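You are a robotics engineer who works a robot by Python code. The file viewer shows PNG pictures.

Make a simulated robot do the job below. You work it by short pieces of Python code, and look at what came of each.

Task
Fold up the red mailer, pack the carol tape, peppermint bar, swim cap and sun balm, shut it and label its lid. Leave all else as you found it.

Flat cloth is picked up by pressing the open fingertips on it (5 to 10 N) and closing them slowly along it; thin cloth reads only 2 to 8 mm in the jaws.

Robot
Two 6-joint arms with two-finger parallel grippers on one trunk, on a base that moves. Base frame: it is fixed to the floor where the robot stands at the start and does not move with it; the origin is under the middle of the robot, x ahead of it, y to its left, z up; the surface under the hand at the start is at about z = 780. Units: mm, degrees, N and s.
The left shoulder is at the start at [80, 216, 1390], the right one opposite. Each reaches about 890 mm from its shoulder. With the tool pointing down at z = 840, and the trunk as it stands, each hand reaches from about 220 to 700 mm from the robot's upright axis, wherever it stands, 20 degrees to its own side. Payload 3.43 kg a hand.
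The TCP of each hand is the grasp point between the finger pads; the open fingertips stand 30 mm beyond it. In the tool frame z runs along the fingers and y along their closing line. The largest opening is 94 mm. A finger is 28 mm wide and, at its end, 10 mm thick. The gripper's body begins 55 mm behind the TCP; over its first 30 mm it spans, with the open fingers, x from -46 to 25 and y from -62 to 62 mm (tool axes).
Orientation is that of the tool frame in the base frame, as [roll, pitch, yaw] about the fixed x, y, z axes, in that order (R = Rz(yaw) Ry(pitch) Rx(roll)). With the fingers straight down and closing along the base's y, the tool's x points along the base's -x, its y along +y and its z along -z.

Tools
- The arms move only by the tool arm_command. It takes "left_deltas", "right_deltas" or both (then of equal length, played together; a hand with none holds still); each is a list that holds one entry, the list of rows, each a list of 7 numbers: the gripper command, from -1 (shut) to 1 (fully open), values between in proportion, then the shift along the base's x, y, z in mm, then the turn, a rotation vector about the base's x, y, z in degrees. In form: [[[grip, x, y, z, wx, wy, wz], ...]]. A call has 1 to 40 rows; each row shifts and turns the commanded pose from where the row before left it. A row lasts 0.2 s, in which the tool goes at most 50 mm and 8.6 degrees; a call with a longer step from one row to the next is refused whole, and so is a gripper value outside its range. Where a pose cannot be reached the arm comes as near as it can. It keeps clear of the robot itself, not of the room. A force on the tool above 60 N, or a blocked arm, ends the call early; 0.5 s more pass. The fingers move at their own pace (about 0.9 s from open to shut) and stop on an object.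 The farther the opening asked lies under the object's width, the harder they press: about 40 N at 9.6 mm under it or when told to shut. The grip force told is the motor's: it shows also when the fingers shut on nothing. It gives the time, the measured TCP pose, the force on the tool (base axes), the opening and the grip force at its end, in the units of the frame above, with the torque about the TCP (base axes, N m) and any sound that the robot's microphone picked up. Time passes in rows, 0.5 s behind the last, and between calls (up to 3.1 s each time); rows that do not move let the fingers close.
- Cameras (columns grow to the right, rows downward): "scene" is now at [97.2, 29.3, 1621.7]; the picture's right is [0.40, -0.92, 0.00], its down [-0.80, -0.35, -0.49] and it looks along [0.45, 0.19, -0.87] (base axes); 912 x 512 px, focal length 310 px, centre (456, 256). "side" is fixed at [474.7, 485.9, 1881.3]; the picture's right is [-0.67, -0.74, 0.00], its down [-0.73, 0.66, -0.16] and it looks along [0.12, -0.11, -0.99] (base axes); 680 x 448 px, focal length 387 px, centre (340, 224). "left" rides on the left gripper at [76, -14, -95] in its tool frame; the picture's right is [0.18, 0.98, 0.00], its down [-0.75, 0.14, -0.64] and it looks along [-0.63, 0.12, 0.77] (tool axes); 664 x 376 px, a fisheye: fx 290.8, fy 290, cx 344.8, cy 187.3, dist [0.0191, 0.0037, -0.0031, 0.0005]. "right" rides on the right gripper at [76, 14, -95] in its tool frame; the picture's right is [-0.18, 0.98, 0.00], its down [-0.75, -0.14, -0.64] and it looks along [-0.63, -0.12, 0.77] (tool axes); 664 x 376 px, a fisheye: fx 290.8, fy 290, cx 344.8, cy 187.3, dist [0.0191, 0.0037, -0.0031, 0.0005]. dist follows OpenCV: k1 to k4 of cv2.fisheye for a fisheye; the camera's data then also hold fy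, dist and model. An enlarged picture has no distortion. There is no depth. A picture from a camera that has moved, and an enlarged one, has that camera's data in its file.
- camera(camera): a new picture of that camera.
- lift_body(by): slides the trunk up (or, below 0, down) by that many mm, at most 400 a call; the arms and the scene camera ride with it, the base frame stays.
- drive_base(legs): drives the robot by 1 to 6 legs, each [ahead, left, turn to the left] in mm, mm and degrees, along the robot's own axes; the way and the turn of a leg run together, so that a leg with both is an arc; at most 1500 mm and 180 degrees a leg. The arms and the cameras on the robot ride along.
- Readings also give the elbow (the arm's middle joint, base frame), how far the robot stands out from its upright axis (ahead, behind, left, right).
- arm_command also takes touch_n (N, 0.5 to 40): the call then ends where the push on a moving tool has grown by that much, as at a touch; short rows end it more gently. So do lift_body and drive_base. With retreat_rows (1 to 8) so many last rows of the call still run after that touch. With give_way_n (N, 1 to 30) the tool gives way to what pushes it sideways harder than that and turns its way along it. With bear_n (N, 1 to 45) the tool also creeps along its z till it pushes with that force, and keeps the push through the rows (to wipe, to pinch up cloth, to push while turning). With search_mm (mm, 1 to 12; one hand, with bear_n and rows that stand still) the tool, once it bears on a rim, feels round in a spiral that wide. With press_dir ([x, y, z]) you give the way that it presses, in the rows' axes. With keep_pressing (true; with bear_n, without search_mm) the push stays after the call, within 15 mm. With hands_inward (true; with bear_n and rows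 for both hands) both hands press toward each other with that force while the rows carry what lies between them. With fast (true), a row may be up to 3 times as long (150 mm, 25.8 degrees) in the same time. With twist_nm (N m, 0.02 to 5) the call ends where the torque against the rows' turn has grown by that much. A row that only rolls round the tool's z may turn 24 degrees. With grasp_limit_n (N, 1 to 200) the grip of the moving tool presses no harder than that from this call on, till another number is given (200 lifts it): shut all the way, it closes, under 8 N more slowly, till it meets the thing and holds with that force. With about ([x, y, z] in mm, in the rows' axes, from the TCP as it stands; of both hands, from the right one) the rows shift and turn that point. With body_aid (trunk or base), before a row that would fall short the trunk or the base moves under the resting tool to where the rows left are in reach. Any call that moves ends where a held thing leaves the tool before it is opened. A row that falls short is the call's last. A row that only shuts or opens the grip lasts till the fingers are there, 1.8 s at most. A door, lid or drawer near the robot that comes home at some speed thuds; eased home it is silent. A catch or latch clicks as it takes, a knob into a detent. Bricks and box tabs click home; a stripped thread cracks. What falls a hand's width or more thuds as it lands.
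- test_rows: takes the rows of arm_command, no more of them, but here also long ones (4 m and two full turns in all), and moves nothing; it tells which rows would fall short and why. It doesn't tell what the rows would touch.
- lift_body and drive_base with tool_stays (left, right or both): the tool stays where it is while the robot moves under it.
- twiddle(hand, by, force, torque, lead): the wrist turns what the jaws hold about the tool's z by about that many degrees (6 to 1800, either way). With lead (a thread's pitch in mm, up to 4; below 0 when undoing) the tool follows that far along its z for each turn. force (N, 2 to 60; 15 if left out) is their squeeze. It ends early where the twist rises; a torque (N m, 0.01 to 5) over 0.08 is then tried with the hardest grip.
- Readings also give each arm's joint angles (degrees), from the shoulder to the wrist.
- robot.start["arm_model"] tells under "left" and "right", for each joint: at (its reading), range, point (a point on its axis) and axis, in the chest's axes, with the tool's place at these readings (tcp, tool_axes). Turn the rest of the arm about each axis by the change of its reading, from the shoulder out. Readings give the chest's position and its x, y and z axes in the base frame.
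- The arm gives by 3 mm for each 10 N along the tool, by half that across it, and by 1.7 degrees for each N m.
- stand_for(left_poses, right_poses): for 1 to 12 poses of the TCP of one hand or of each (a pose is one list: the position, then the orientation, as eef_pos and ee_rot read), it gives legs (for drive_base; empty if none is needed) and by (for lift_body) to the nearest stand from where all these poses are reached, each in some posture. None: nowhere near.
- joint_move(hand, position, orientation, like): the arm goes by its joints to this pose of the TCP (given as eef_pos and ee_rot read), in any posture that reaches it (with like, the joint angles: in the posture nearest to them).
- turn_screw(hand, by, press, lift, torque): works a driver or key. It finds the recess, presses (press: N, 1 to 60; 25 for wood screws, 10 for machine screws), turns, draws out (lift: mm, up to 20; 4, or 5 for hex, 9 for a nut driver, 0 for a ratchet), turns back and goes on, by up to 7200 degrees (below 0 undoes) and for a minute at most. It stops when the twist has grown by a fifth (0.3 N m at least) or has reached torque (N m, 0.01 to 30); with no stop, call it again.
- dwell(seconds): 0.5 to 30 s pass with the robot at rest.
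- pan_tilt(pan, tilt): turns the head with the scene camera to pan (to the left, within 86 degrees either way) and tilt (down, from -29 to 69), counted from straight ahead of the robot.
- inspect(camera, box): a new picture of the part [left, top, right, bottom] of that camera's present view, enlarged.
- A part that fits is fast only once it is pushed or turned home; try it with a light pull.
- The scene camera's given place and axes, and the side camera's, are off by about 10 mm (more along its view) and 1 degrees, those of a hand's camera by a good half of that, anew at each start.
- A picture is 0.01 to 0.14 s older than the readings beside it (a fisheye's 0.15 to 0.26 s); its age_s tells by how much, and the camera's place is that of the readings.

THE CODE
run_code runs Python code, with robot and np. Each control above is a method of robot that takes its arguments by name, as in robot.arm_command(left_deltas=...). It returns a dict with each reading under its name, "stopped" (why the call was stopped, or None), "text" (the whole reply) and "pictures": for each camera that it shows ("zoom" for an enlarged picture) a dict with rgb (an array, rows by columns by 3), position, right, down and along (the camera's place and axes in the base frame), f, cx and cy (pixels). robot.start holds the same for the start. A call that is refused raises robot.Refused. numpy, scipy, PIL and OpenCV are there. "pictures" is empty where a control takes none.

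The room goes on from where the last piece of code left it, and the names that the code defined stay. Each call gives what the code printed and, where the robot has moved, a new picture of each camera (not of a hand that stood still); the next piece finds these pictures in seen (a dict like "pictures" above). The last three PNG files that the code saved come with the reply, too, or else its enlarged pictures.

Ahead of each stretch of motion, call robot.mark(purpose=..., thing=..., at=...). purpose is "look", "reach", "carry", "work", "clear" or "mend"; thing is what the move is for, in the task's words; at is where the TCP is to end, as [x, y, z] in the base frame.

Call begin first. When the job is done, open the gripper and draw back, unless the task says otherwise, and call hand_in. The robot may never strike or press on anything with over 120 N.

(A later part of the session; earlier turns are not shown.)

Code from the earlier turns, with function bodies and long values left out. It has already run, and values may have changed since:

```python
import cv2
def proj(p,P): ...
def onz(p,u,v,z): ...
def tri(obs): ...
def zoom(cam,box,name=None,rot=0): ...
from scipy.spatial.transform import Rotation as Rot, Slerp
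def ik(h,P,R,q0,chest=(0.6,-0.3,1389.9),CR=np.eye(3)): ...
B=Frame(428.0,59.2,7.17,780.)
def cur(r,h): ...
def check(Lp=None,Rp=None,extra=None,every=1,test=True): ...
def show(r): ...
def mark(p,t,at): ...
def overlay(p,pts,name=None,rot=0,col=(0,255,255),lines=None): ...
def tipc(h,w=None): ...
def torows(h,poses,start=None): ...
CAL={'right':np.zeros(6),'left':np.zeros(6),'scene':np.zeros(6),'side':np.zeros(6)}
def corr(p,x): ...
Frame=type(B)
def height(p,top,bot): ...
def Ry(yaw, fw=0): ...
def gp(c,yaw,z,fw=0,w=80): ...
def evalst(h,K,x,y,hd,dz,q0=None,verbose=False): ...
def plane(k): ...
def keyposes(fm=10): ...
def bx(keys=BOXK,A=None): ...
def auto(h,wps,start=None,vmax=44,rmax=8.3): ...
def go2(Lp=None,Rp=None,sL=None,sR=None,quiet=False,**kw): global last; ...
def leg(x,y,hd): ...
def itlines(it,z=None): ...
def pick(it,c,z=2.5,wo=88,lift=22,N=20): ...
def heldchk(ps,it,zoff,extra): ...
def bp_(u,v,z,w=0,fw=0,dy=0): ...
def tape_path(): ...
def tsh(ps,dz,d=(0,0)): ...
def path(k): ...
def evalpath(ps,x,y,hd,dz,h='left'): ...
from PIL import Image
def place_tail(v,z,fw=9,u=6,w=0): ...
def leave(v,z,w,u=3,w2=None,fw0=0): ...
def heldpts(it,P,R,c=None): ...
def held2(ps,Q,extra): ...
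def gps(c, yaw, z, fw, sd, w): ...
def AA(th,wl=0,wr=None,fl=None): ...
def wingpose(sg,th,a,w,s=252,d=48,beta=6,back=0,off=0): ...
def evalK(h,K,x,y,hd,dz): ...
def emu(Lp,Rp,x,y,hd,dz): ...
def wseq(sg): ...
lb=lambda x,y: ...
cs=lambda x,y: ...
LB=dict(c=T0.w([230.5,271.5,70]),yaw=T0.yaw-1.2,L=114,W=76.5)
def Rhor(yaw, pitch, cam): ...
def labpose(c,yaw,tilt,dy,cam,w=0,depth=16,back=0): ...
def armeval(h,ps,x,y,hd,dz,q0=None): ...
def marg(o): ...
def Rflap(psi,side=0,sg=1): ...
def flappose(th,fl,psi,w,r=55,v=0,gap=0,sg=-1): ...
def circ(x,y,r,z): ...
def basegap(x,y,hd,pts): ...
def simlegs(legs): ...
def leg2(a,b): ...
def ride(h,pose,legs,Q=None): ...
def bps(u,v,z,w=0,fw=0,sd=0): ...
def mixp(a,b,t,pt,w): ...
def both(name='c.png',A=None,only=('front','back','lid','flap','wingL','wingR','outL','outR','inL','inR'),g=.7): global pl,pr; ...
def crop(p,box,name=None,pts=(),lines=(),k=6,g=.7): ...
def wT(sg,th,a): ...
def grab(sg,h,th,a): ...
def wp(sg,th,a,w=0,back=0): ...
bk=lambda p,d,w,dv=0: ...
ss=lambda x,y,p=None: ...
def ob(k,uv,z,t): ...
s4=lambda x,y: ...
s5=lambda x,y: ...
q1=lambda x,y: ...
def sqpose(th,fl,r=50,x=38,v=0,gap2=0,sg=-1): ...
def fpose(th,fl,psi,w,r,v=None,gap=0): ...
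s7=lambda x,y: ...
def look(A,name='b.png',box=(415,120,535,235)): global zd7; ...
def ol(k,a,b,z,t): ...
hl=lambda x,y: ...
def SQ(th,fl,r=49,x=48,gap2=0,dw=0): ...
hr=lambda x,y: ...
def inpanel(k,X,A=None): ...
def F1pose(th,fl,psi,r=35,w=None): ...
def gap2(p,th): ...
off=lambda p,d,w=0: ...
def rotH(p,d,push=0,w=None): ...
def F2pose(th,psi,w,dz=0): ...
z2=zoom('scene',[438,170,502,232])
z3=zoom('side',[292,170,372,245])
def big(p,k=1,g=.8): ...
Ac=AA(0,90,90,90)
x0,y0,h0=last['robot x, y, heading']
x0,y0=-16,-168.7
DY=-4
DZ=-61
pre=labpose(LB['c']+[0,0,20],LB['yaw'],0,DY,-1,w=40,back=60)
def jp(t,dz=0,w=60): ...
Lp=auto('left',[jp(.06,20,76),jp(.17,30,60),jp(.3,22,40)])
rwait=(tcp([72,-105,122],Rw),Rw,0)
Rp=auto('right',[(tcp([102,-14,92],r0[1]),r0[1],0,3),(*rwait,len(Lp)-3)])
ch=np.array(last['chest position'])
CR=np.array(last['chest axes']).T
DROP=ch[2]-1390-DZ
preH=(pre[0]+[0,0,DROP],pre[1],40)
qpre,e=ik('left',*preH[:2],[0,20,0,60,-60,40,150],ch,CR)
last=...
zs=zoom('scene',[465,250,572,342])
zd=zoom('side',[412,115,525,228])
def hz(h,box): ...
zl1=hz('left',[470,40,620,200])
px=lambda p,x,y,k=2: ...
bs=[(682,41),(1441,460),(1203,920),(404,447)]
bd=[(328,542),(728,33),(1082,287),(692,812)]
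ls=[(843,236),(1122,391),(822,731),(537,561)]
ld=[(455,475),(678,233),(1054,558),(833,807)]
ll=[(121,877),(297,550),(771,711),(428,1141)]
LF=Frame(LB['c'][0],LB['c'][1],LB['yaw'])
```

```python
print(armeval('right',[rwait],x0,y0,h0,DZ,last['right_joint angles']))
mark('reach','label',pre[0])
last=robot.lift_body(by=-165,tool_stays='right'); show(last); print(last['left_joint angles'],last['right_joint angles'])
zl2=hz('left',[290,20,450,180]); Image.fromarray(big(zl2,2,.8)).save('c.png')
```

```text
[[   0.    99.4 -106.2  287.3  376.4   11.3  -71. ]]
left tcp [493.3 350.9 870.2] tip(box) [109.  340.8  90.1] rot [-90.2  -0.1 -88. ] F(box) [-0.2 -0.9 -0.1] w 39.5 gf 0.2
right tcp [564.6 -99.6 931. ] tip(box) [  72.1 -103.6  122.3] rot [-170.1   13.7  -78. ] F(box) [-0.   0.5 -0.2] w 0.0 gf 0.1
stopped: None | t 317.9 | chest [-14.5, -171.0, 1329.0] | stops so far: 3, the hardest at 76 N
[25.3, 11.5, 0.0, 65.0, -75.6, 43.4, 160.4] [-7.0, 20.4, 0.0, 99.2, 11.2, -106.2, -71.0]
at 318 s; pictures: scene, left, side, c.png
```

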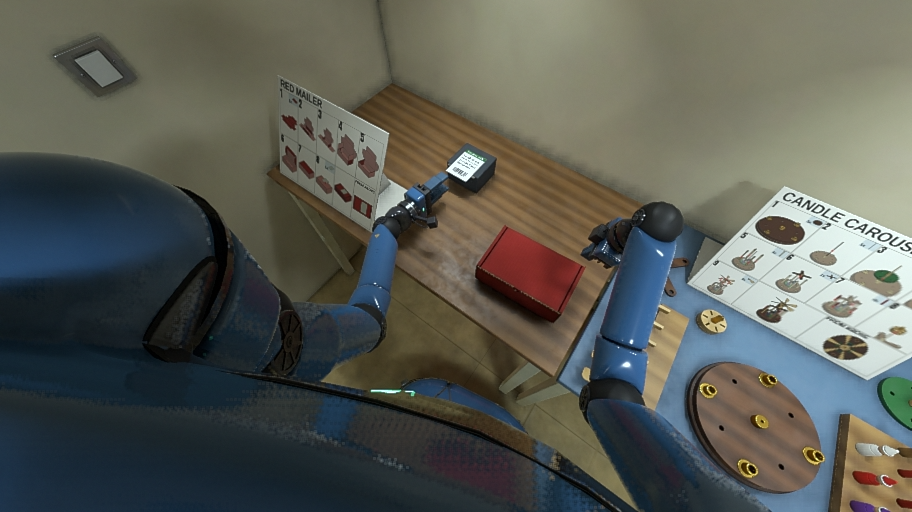

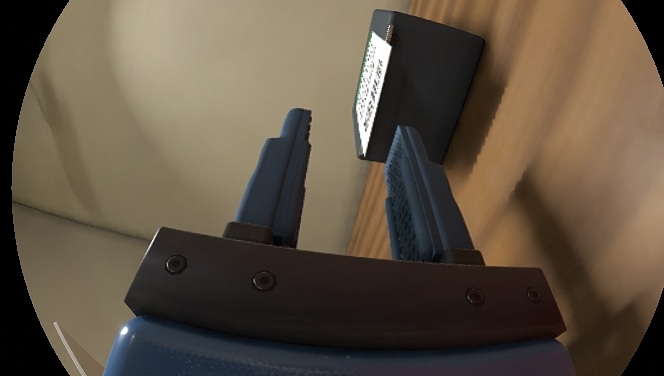

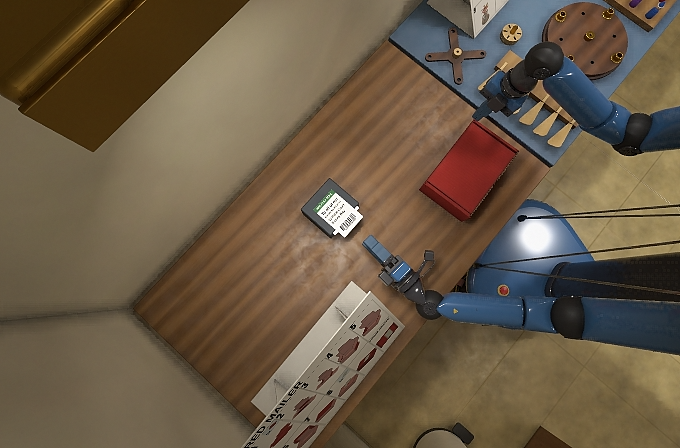

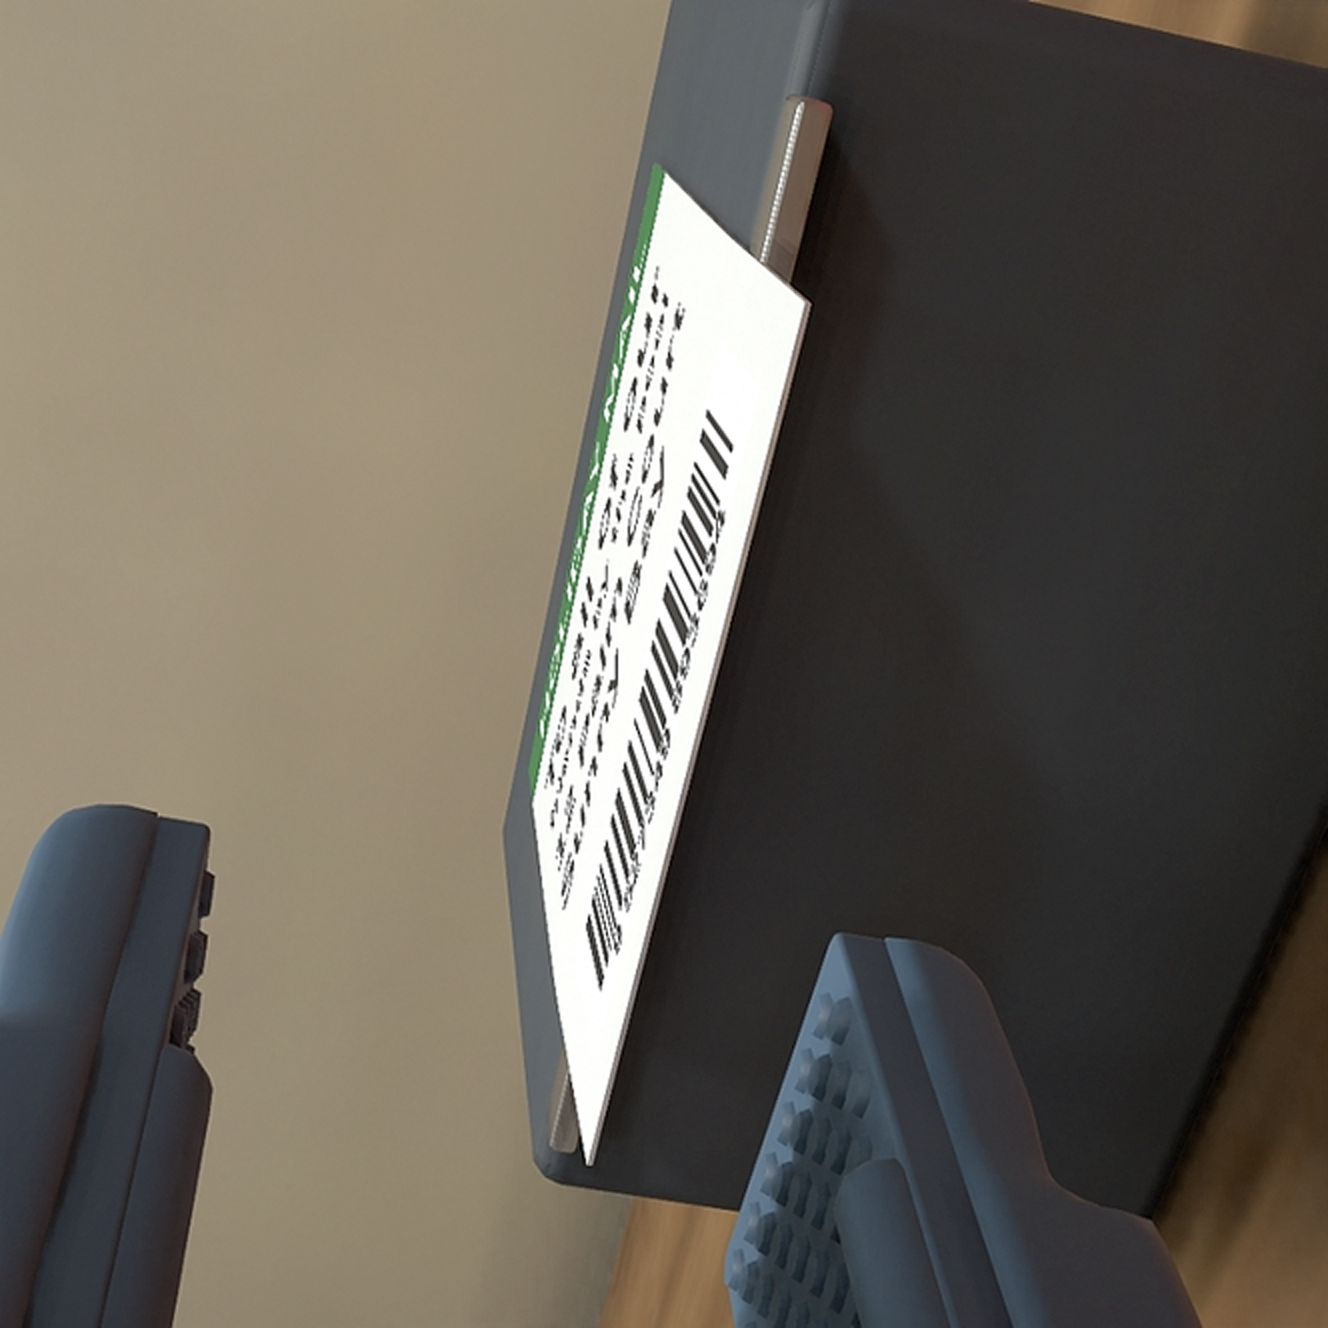

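```python
l2=[(529,770),(657,164),(809,302),(589,1164)]; LC=[]
for c,d in zip(ll,l2):
    X,r=tri([px(zl1,*c),px(zl2,*d)]); LC.append(X); print(LF.b(X),np.round(r,1))
LC=np.array(LC); print('sides',[round(np.linalg.norm(LC[i]-LC[(i+1)%4]),1) for i in range(4)])
for nm,a,b in (('bar front top right',(697,583),(810,100)),('bar front top left',(315,1117),(567,1147))):
    X,r=tri([px(zl1,*a),px(zl2,*b)]); print(nm,LF.b(X),np.round(r,1))
P,R=cur(last,'left'); w=last['left_grip_width']
for s in (1,-1):
    print([( (proj(zl2,P+R@[x,s*w/2,30])+.5)*2-.5).round().tolist() for x in (14,-14)])
print('tip LF',LF.b(P+30*R[:,2]))
Image.fromarray(cv2.resize(overlay(zl2,tipc('left')+list(LC)),None,fx=2,fy=2,interpolation=cv2.INTER_CUBIC)).save('c.png')
```

```text
[59.5 33.  74.2] [0.2 0.2]
[ 60.  -43.8  73.5] [0.6 0.6]
[-55.7 -44.1  73.7] [0.1 0.1]
[-55.8  32.1  74.2] [0.3 0.3]
sides [np.float64(76.8), np.float64(115.6), np.float64(76.3), np.float64(115.3)]
bar front top right [-31.5 -56.2  72.9] [0.4 0.4]
bar front top left [-30.9  44.1  72.2] [0.3 0.3]
[[821.0, 982.0], [715.0, 1305.0]]
[[241.0, 890.0], [200.0, 1232.0]]
tip LF [-99.6   5.   90.1]
at 318 s; pictures: c.png
```

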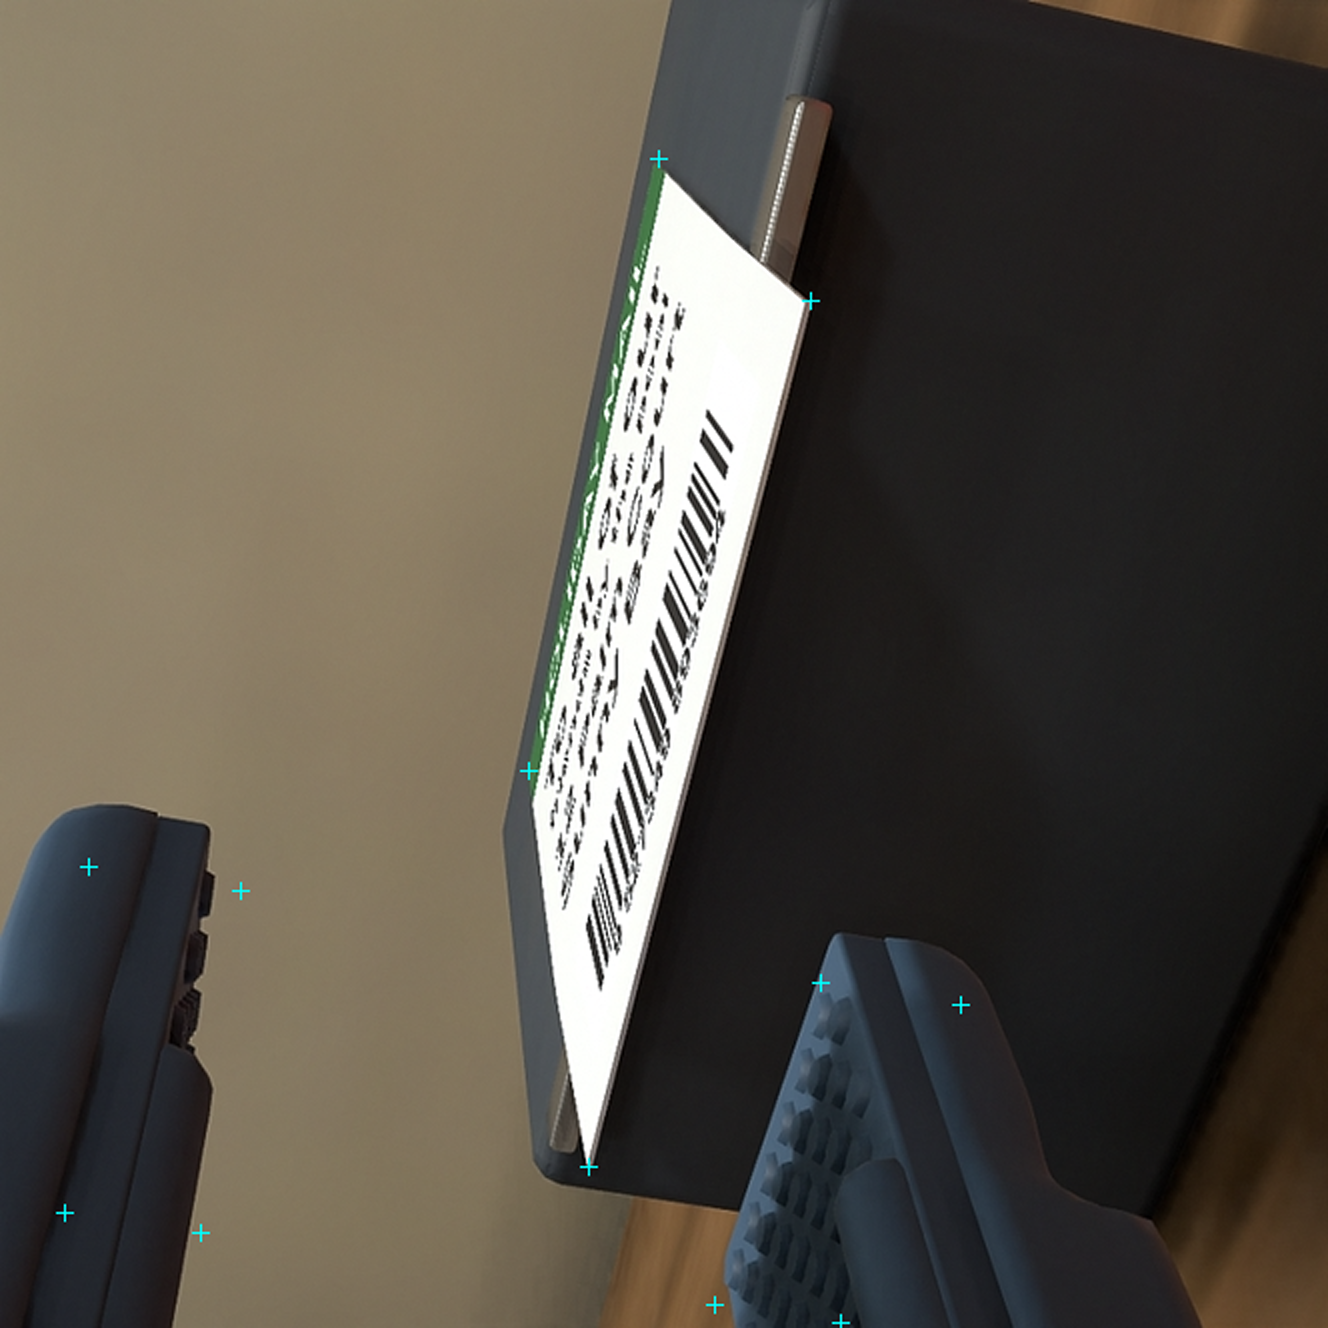

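```python
LB['c']=LC.mean(0); LB['c'][2]=854.0; e_=(LC[0]+LC[1]-LC[2]-LC[3]); LB['yaw']=float(np.degrees(np.arctan2(e_[1],e_[0]))); print(LB)
gl=lambda back,dz,w: labpose(LB['c']+[0,0,dz],LB['yaw'],0,DY,-1,w=w,depth=15,back=back)
Lp=auto('left',[(*gl(32,3,30),2),(*gl(8,0,22),2),(*gl(0,0,20),2)])
check(Lp,test=False); print(robot.test_rows(left_deltas=[torows('left',Lp)])['text'])
mark('reach','label',Lp[-1][0]); go2(Lp); g0=Lp[-1]; print('target',g0[0],last['left_joint angles'])
zl3=hz('left',[270,30,430,215]); Image.fromarray(cv2.resize(overlay(zl3,tipc('left')+list(LC)),None,fx=2,fy=2,interpolation=cv2.INTER_CUBIC)).save('c.png')
zq=zoom('side',[318,200,378,255]); Image.fromarray(big(zq,2)).save('b.png')
```

```text
{'c': array([625.4, 351.9, 854. ]), 'yaw': 6.271301909617756, 'L': 114, 'W': 76.5}
left n 6 ikerr 0.0 qmin [ 19.7  13.4   0.   45.4 -72.7  41.4 145.2] qmax [ 24.2  22.4   0.   61.1 -62.4  42.8 157. ] dq 5.5 step 19.1 0.2
   {'disp': (-17, 5), 'table': (16, 3), 'cardlow': (33, 0), 'cardmid': (38, 0)}
   hands apart 332 at 5
every row is in reach
left tcp [553.5 346.8 853.2] tip(box) [167.4 325.9  73.4] rot [-89.6   0.2 -87.8] F(box) [-0.6  0.7  0.7] w 19.7 gf 0.1
right tcp [ 565.8 -100.3  929.8] tip(box) [  73.1 -104.5  121.1] rot [-170.1   13.7  -78. ] F(box) [0.7 0.4 0.5] w 0.0 gf 0.0
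stopped: None | t 319.8 | chest [-14.5, -171.1, 1329.1] | left joints allow a turn about the tool's z of: [310.0, -20.0] stops so far: 3, the hardest at 76 N
target [553.7 346.1 854. ] [19.6, 22.6, 0.0, 44.7, -61.1, 41.8, 143.7]
at 320 s; pictures: scene, left, side, c.png, b.png
```

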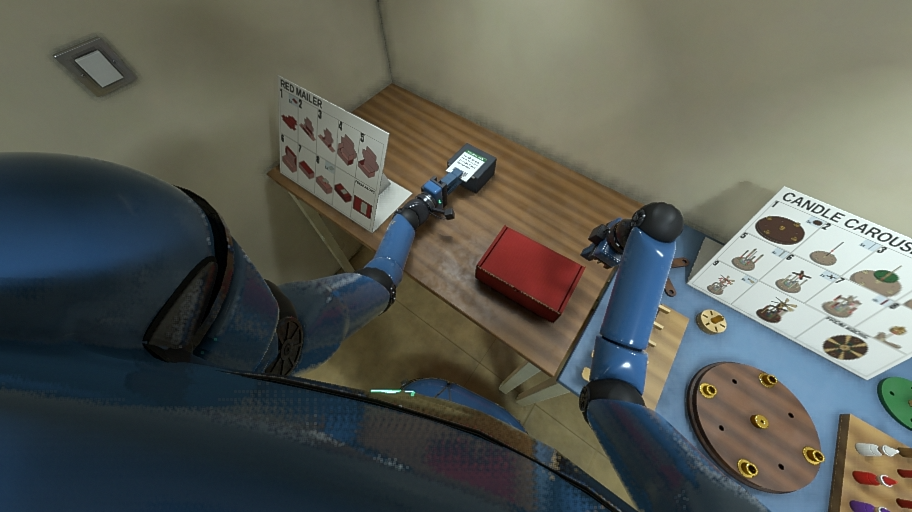

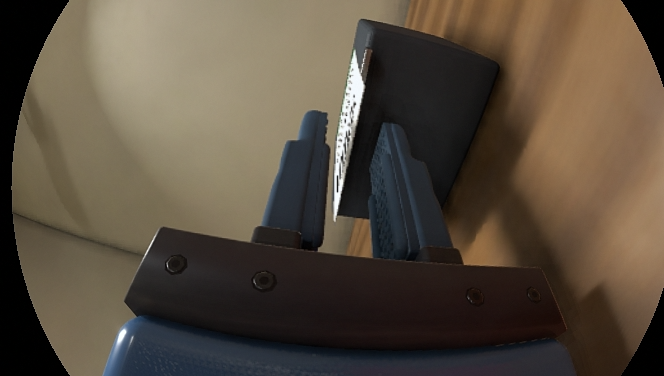

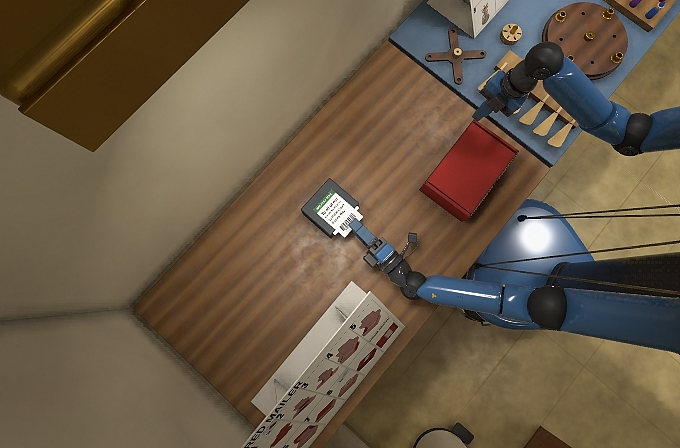

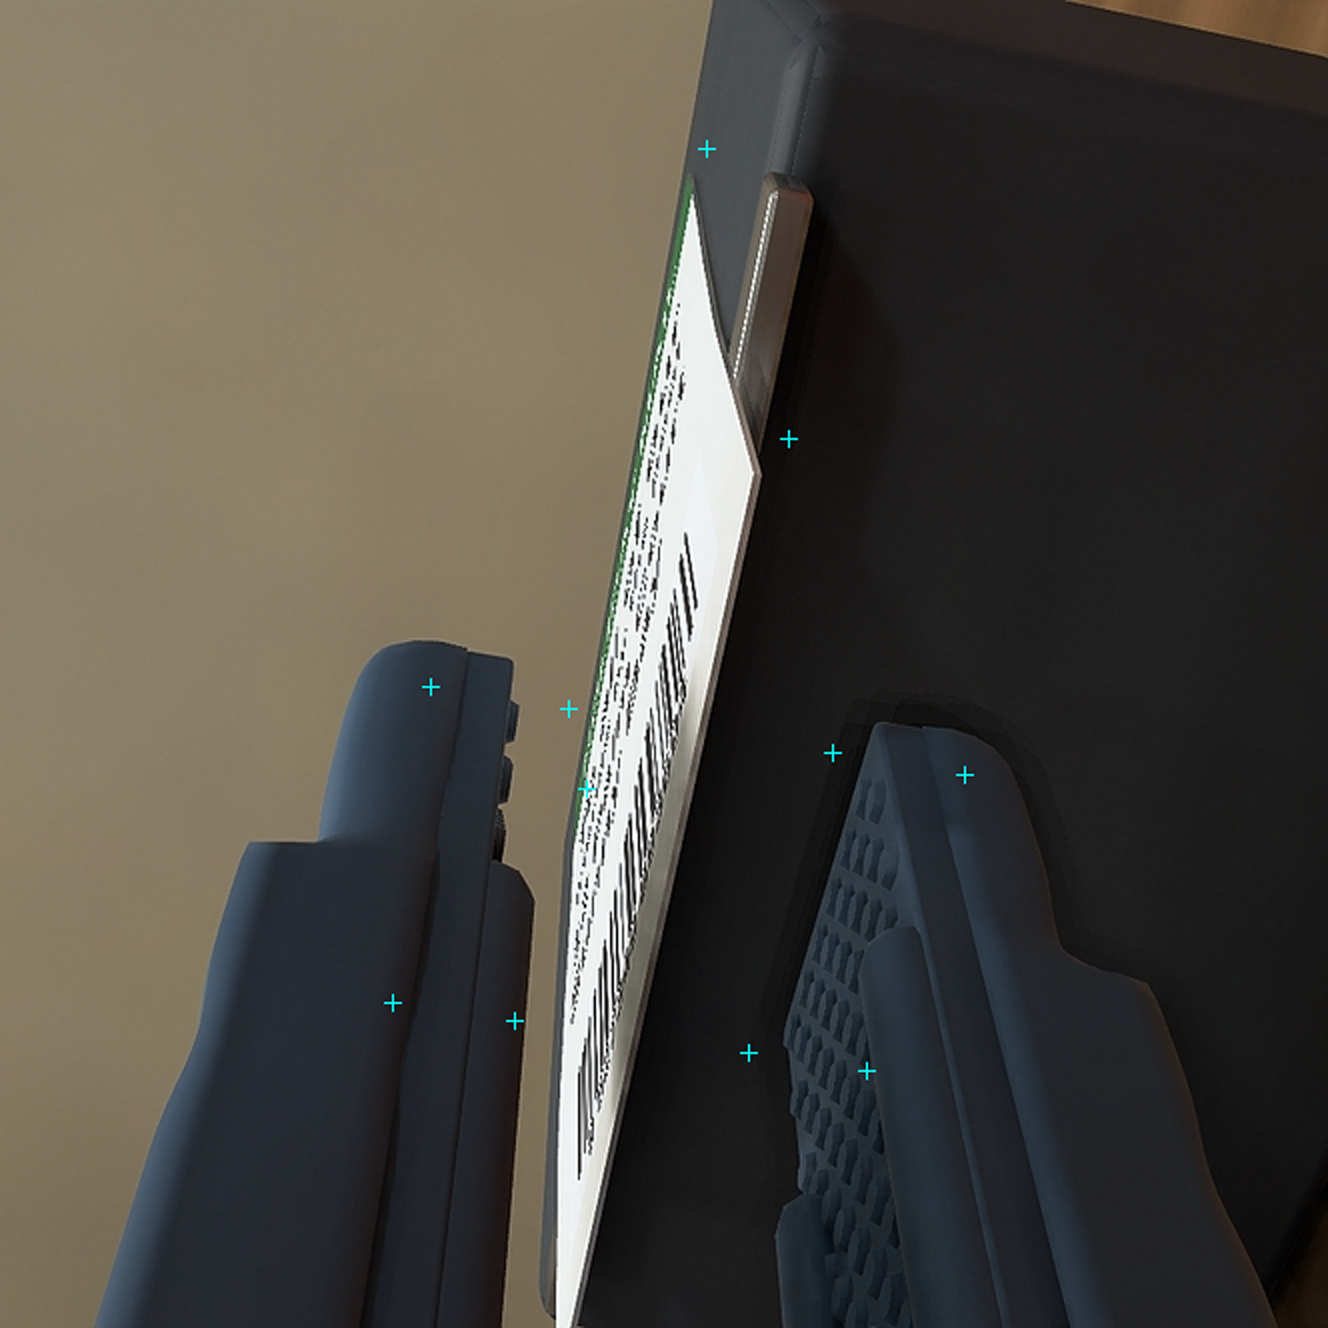

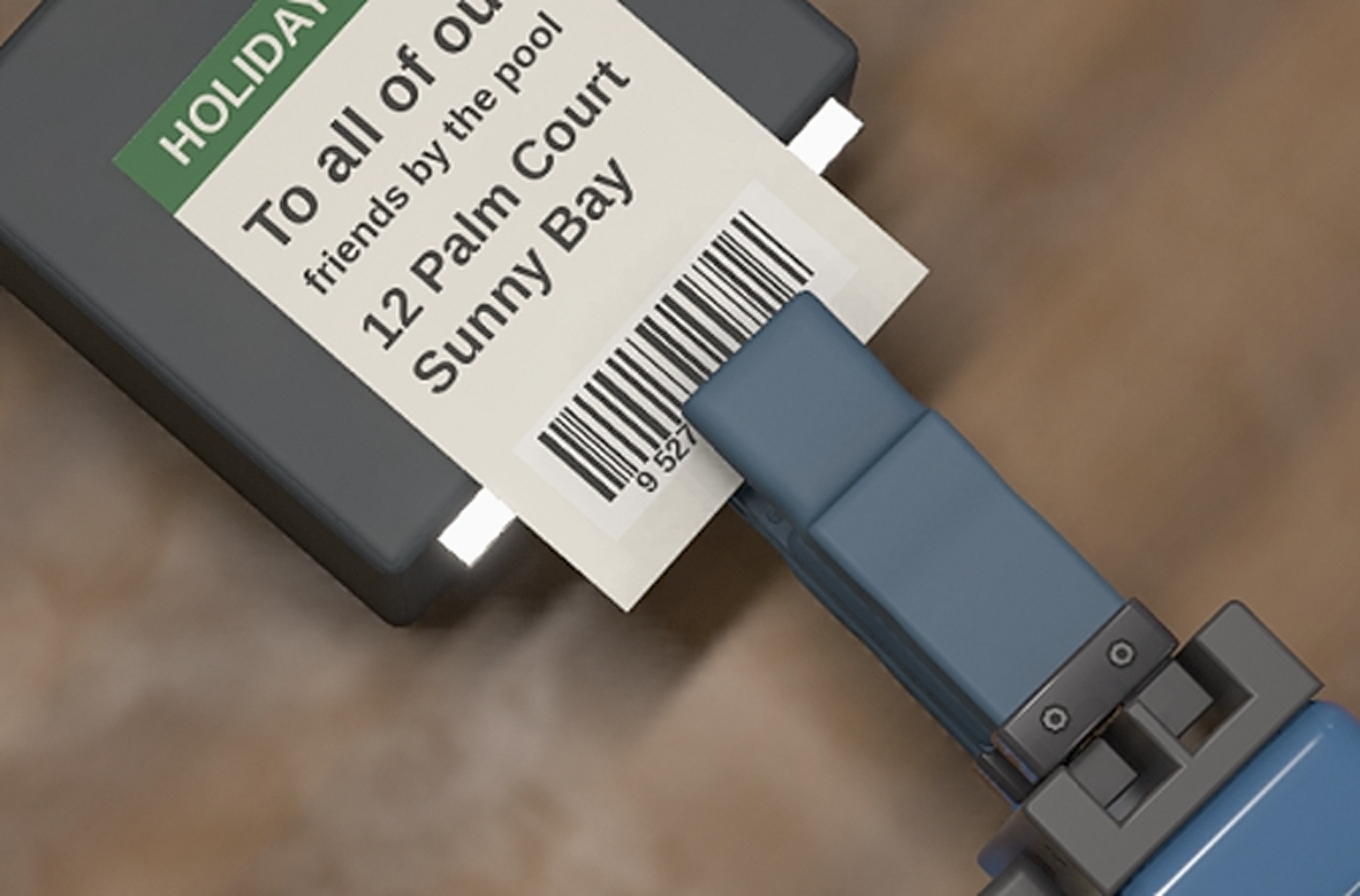

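```python
LB['c'][2]=855.2
g1=gl(0,0,0); g1=(g0[0]+[0,0,1.6],g0[1],0)
mark('reach','label',g1[0]); go2([g1]*5,sL=g0,grasp_limit_n=25)
dP=g1[0]-gl(0,0,0)[0]
def peel(t,dz,du=0):
    p=labpose(LB['c']+[0,0,dz],LB['yaw'],t,DY,-1,w=0,depth=15); return (p[0]+dP+LF.R@[du,0,0],p[1],0)
Lp=[peel(2,1),peel(4.5,2.5,-.5),peel(7,5,-1),peel(9,9,-2),peel(10,15,-3),peel(10,22,-5),peel(10,28,-7)]
mark('work','label',Lp[-1][0]); go2(Lp,sL=g1,touch_n=7); g2=Lp[-1]; print(g2[0])
zl4=hz('left',[270,10,450,230]); Image.fromarray(big(zl4,2)).save('c.png')
zq=zoom('side',[295,172,385,255]); Image.fromarray(big(zq,2)).save('b.png')
zq2=zoom('scene',[425,130,510,215]); Image.fromarray(big(zq2,2)).save('a.png')
```

```text
left tcp [553.9 345.3 856.2] tip(box) [167.6 324.4  76.5] rot [-89.5   0.1 -87.6] F(box) [-1.2  0.3  0.6] w 0.4 gf 6.4
right tcp [ 565.7 -100.3  929.8] tip(box) [  73.1 -104.5  121.1] rot [-170.    13.7  -78. ] F(box) [ 0.1 -0.5 -0.2] w 0.0 gf 0.0
stopped: None | t 321.0 | chest [-14.6, -171.1, 1329.1] | left joints allow a turn about the tool's z of: [310.0, -20.0] stops so far: 3, the hardest at 76 N
left tcp [551.1 345.8 876.5] tip(box) [164.7 325.4  92.7] rot [-97.2  -0.2 -87.6] F(box) [-0.2  0.7 -0.2] w 0.4 gf 5.5
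right tcp [ 565.8 -100.4  929.7] tip(box) [  73.1 -104.6  121. ] rot [-170.1   13.7  -78. ] F(box) [-0.2 -0.4 -0.1] w 0.0 gf 0.1
stopped: None | t 322.5 | chest [-14.5, -171.2, 1329.1] | left hand out of reach, approached as far as the arm can: row 4 (row 4: joint 6 at its end (1 is at the shoulder); short by 7.0 mm and 2.0 degrees) left joints allow a turn about the tool's z of: [340.0, 0.0] stops so far: 3, the hardest at 76 N
[548.6 345.6 906. ]
at 322 s; pictures: scene, left, side, c.png, b.png, a.png
```

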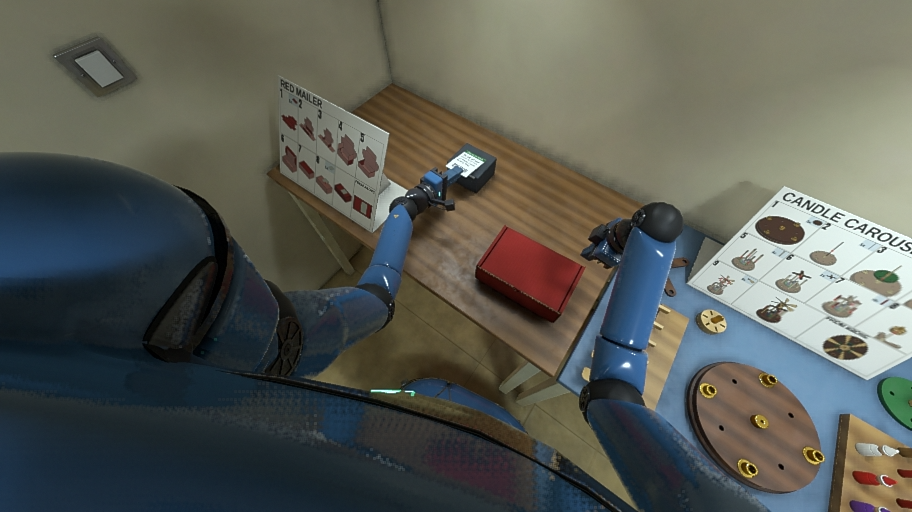

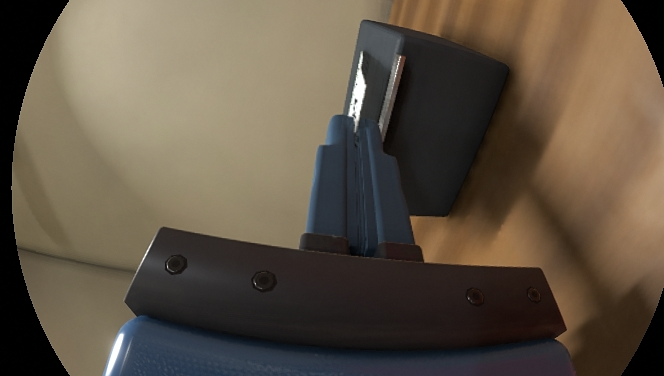

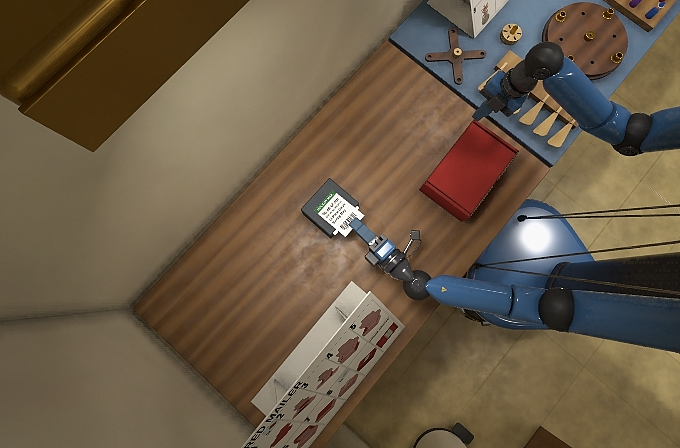

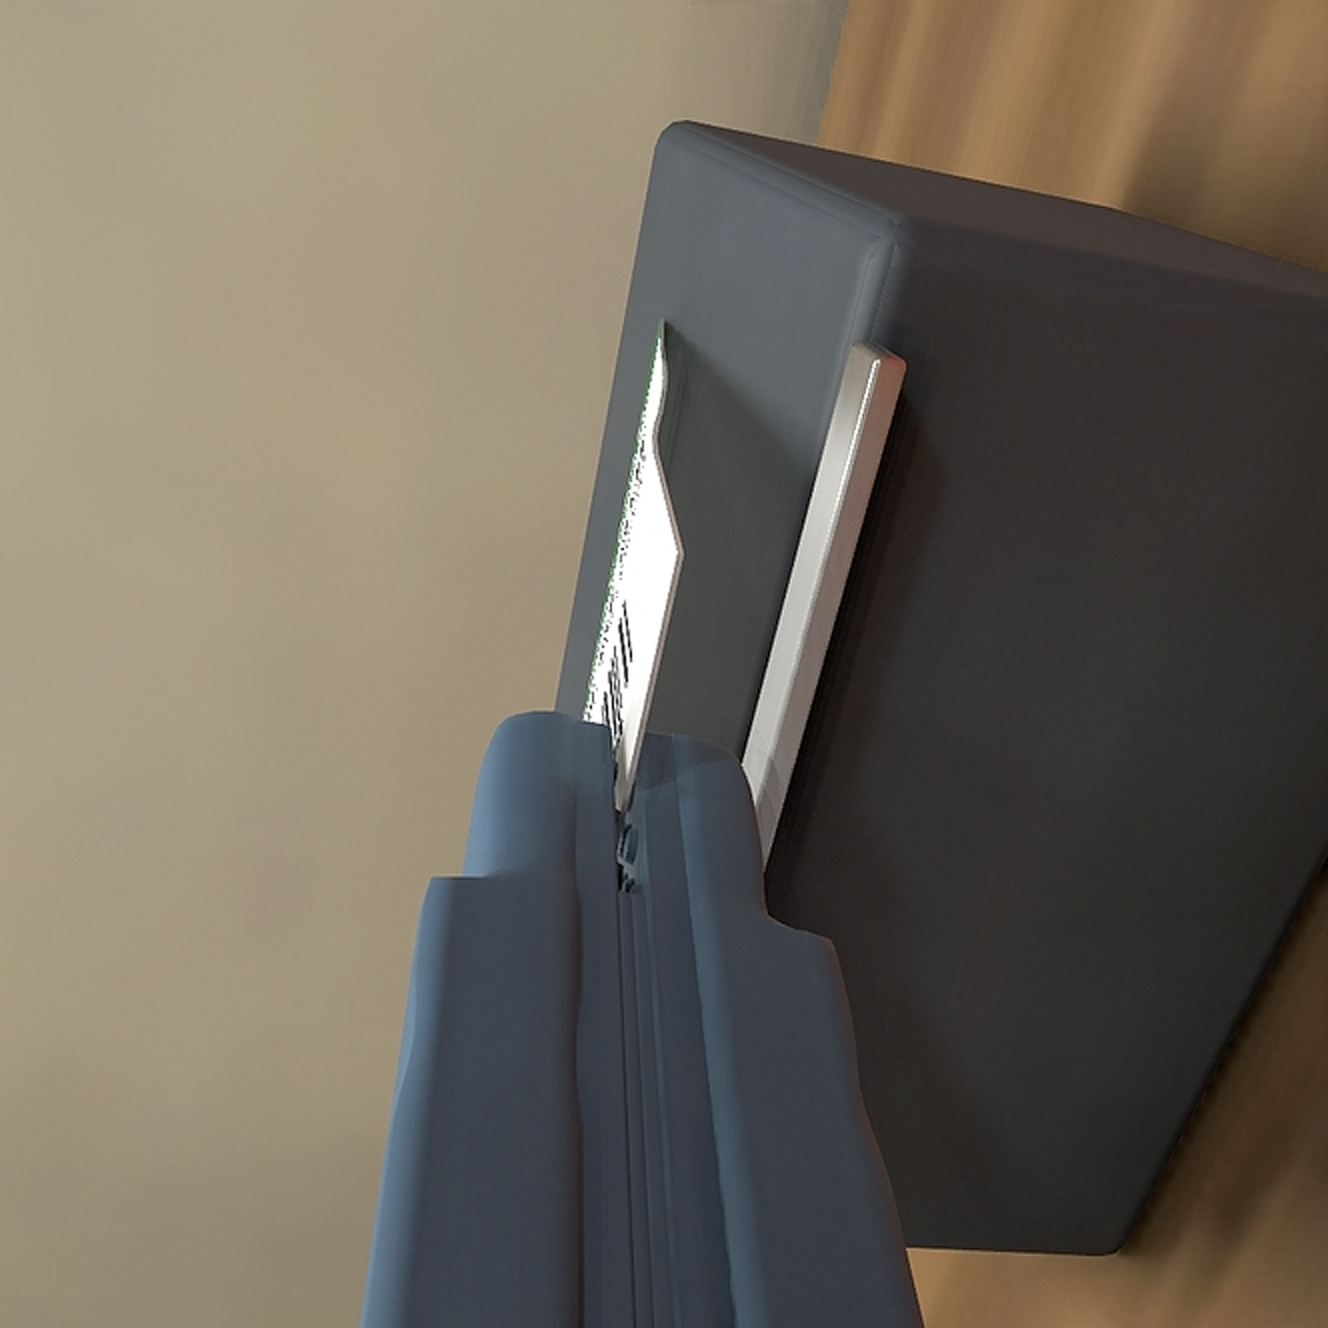

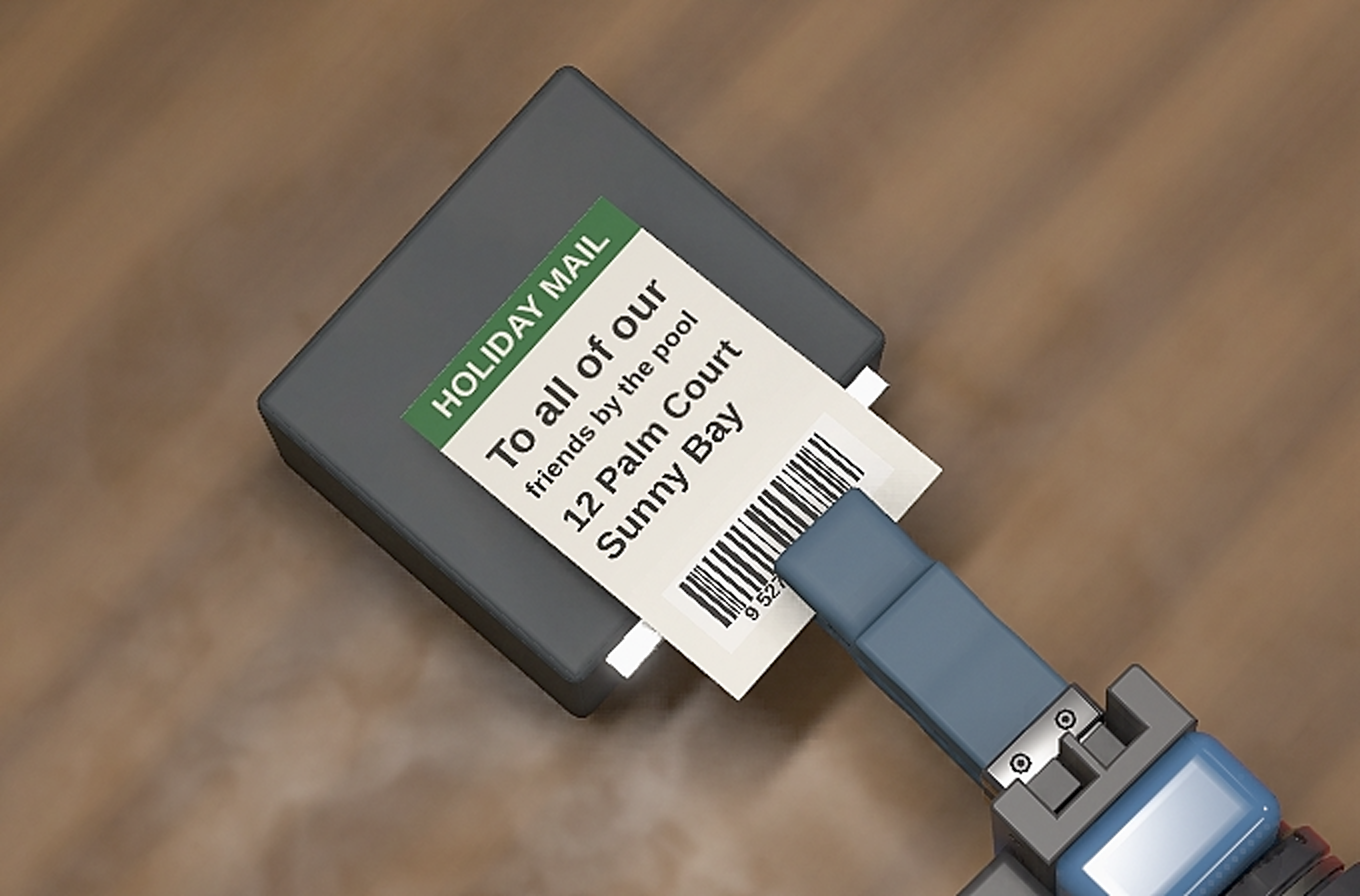

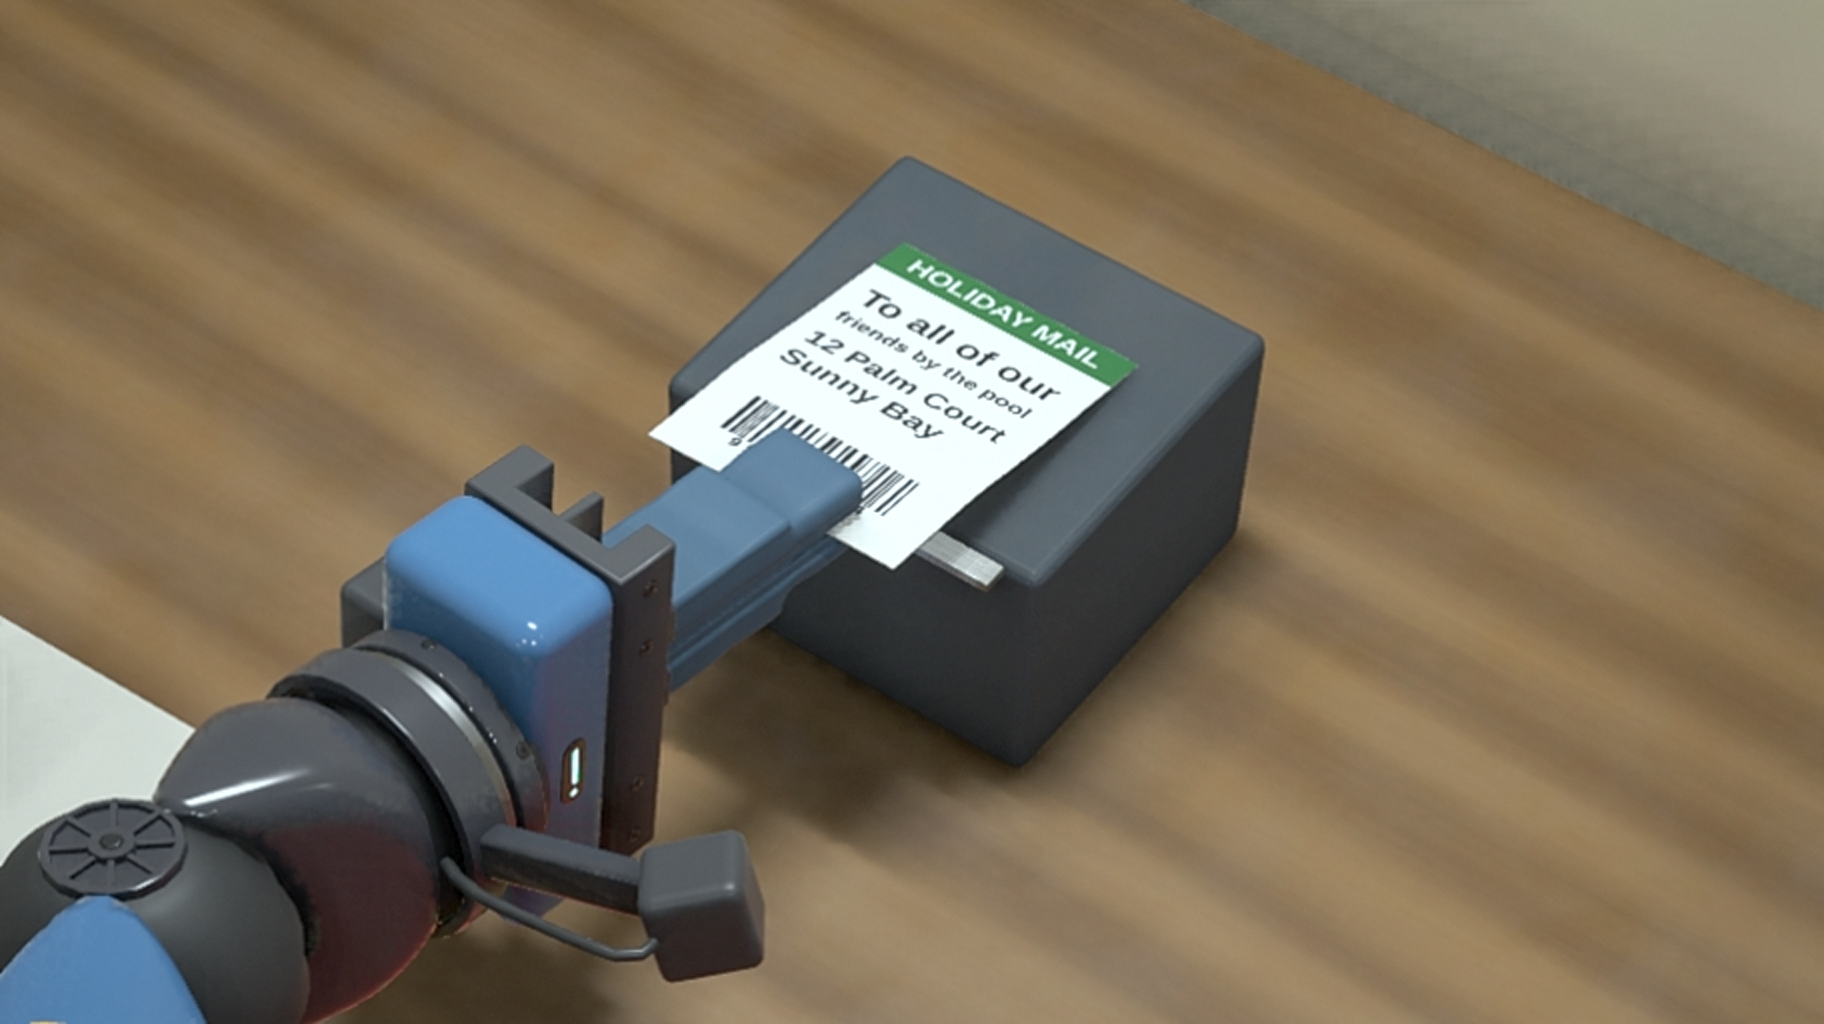

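```python
print(last['left_joint angles'])
for a,b in (((455,475),(403,417)),((678,233),(604,196))): print(LF.b(onz(*px(z3,*a),854)),LF.b(onz(*px(zq,*b),854)))
ch=np.array(last['chest position']); CR=np.array(last['chest axes']).T
def hp(tip,yaw,pitch,w=0):
    R=Rhor(yaw,pitch,-1); return (np.array(tip,float)-30*R[:,2],R,w)
P,R=cur(last,'left'); tip0=P+30*R[:,2]; print(B.b(tip0))
YB=B.yaw+DY
wps=[(*hp(B.w([160,323,112]),3,1),2),(*hp(B.w([140,305,135]),3,-8),2),(*hp(B.w([85,220,145]),4,-13),3),(*hp(B.w([15,100,145]),5,-12),3),(*hp(B.w([-35,5,140]),YB,-4),3),(*hp(B.w([-44,-20,130]),YB,0),2)]
Lp=auto('left',wps,start=(P,R,0))
q=last['left_joint angles']
for p in Lp:
    q,e=ik('left',p[0],p[1],q,ch,CR); print(B.b(p[0]+30*p[1][:,2]).round(),q,round(e,1))
check(Lp,extra=bx(('lid','back','front','outL','outR'),Ac))
```

```text
[19.4, 17.7, 0.0, 62.1, -88.0, 35.2, 172.7]
[58.2 38.9 74. ] [54.3 38.6 74. ]
[ 58.7 -36.6  74. ] [ 55.2 -37.3  74. ]
[164.7 325.4  92.7]
[163. 325. 100.] [ 19.7  17.4   0.   61.5 -81.5  35.8 166.8] 0.0
[160. 323. 112.] [ 19.6  16.5   0.   62.7 -76.6  36.2 162.8] 0.0
[152. 317. 125.] [ 19.3  15.    0.   63.7 -68.8  37.6 156.4] 0.0
[140. 305. 135.] [ 18.5  12.7   0.   65.4 -61.1  39.2 149.9] 0.0
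[124. 284. 140.] [ 16.5   8.6   0.   70.5 -57.9  37.6 147.5] 0.0
[105. 252. 143.] [ 13.    3.6   0.   76.1 -52.7  35.1 142.9] 0.0
[ 85. 220. 145.] [  8.8  -0.8   0.   80.2 -45.   32.9 135.5] 0.0
[ 67. 191. 145.] [  4.4  -4.8   0.   84.8 -39.4  29.3 129.8] 0.0
[ 50. 161. 145.] [ -0.8  -8.5   0.   88.5 -30.5  25.9 120.8] 0.0
[ 32. 131. 145.] [ -6.9 -11.6   0.   91.6 -17.   23.2 107.1] 0.0
[ 15. 100. 145.] [-14.  -14.1   0.   93.9   1.5  22.2  88.5] 0.0
[ -4.  66. 144.] [-23.3 -16.7   0.   97.7  29.6  21.   60.4] 0.0
[-23.  30. 142.] [-33.4 -18.    0.  100.4  56.3  25.3  33.9] 0.0
[-35.   5. 140.] [-40.9 -18.1   0.  102.1  71.7  30.6  18.8] 0.0
[-41. -12. 135.] [-45.1 -17.5   0.  102.3  78.5  34.   12.4] 0.0
[-44. -20. 130.] [-47.1 -17.2   0.  102.6  83.6  35.4   7.9] 0.0
left n 16 ikerr 0.0 qmin [-47.1 -18.1   0.   61.5 -81.5  21.    7.9] qmax [ 19.7  17.4   0.  102.6  83.6  39.2 166.8] dq 28.1 step 40.1 4.5
   {'disp': (17, 0), 'lid': (-7, 10), 'front': (-7, 10), 'outL': (-8, 10)}
   hands apart 96 at 15
    every row is in reach
at 322 s; pictures: scene, side
```

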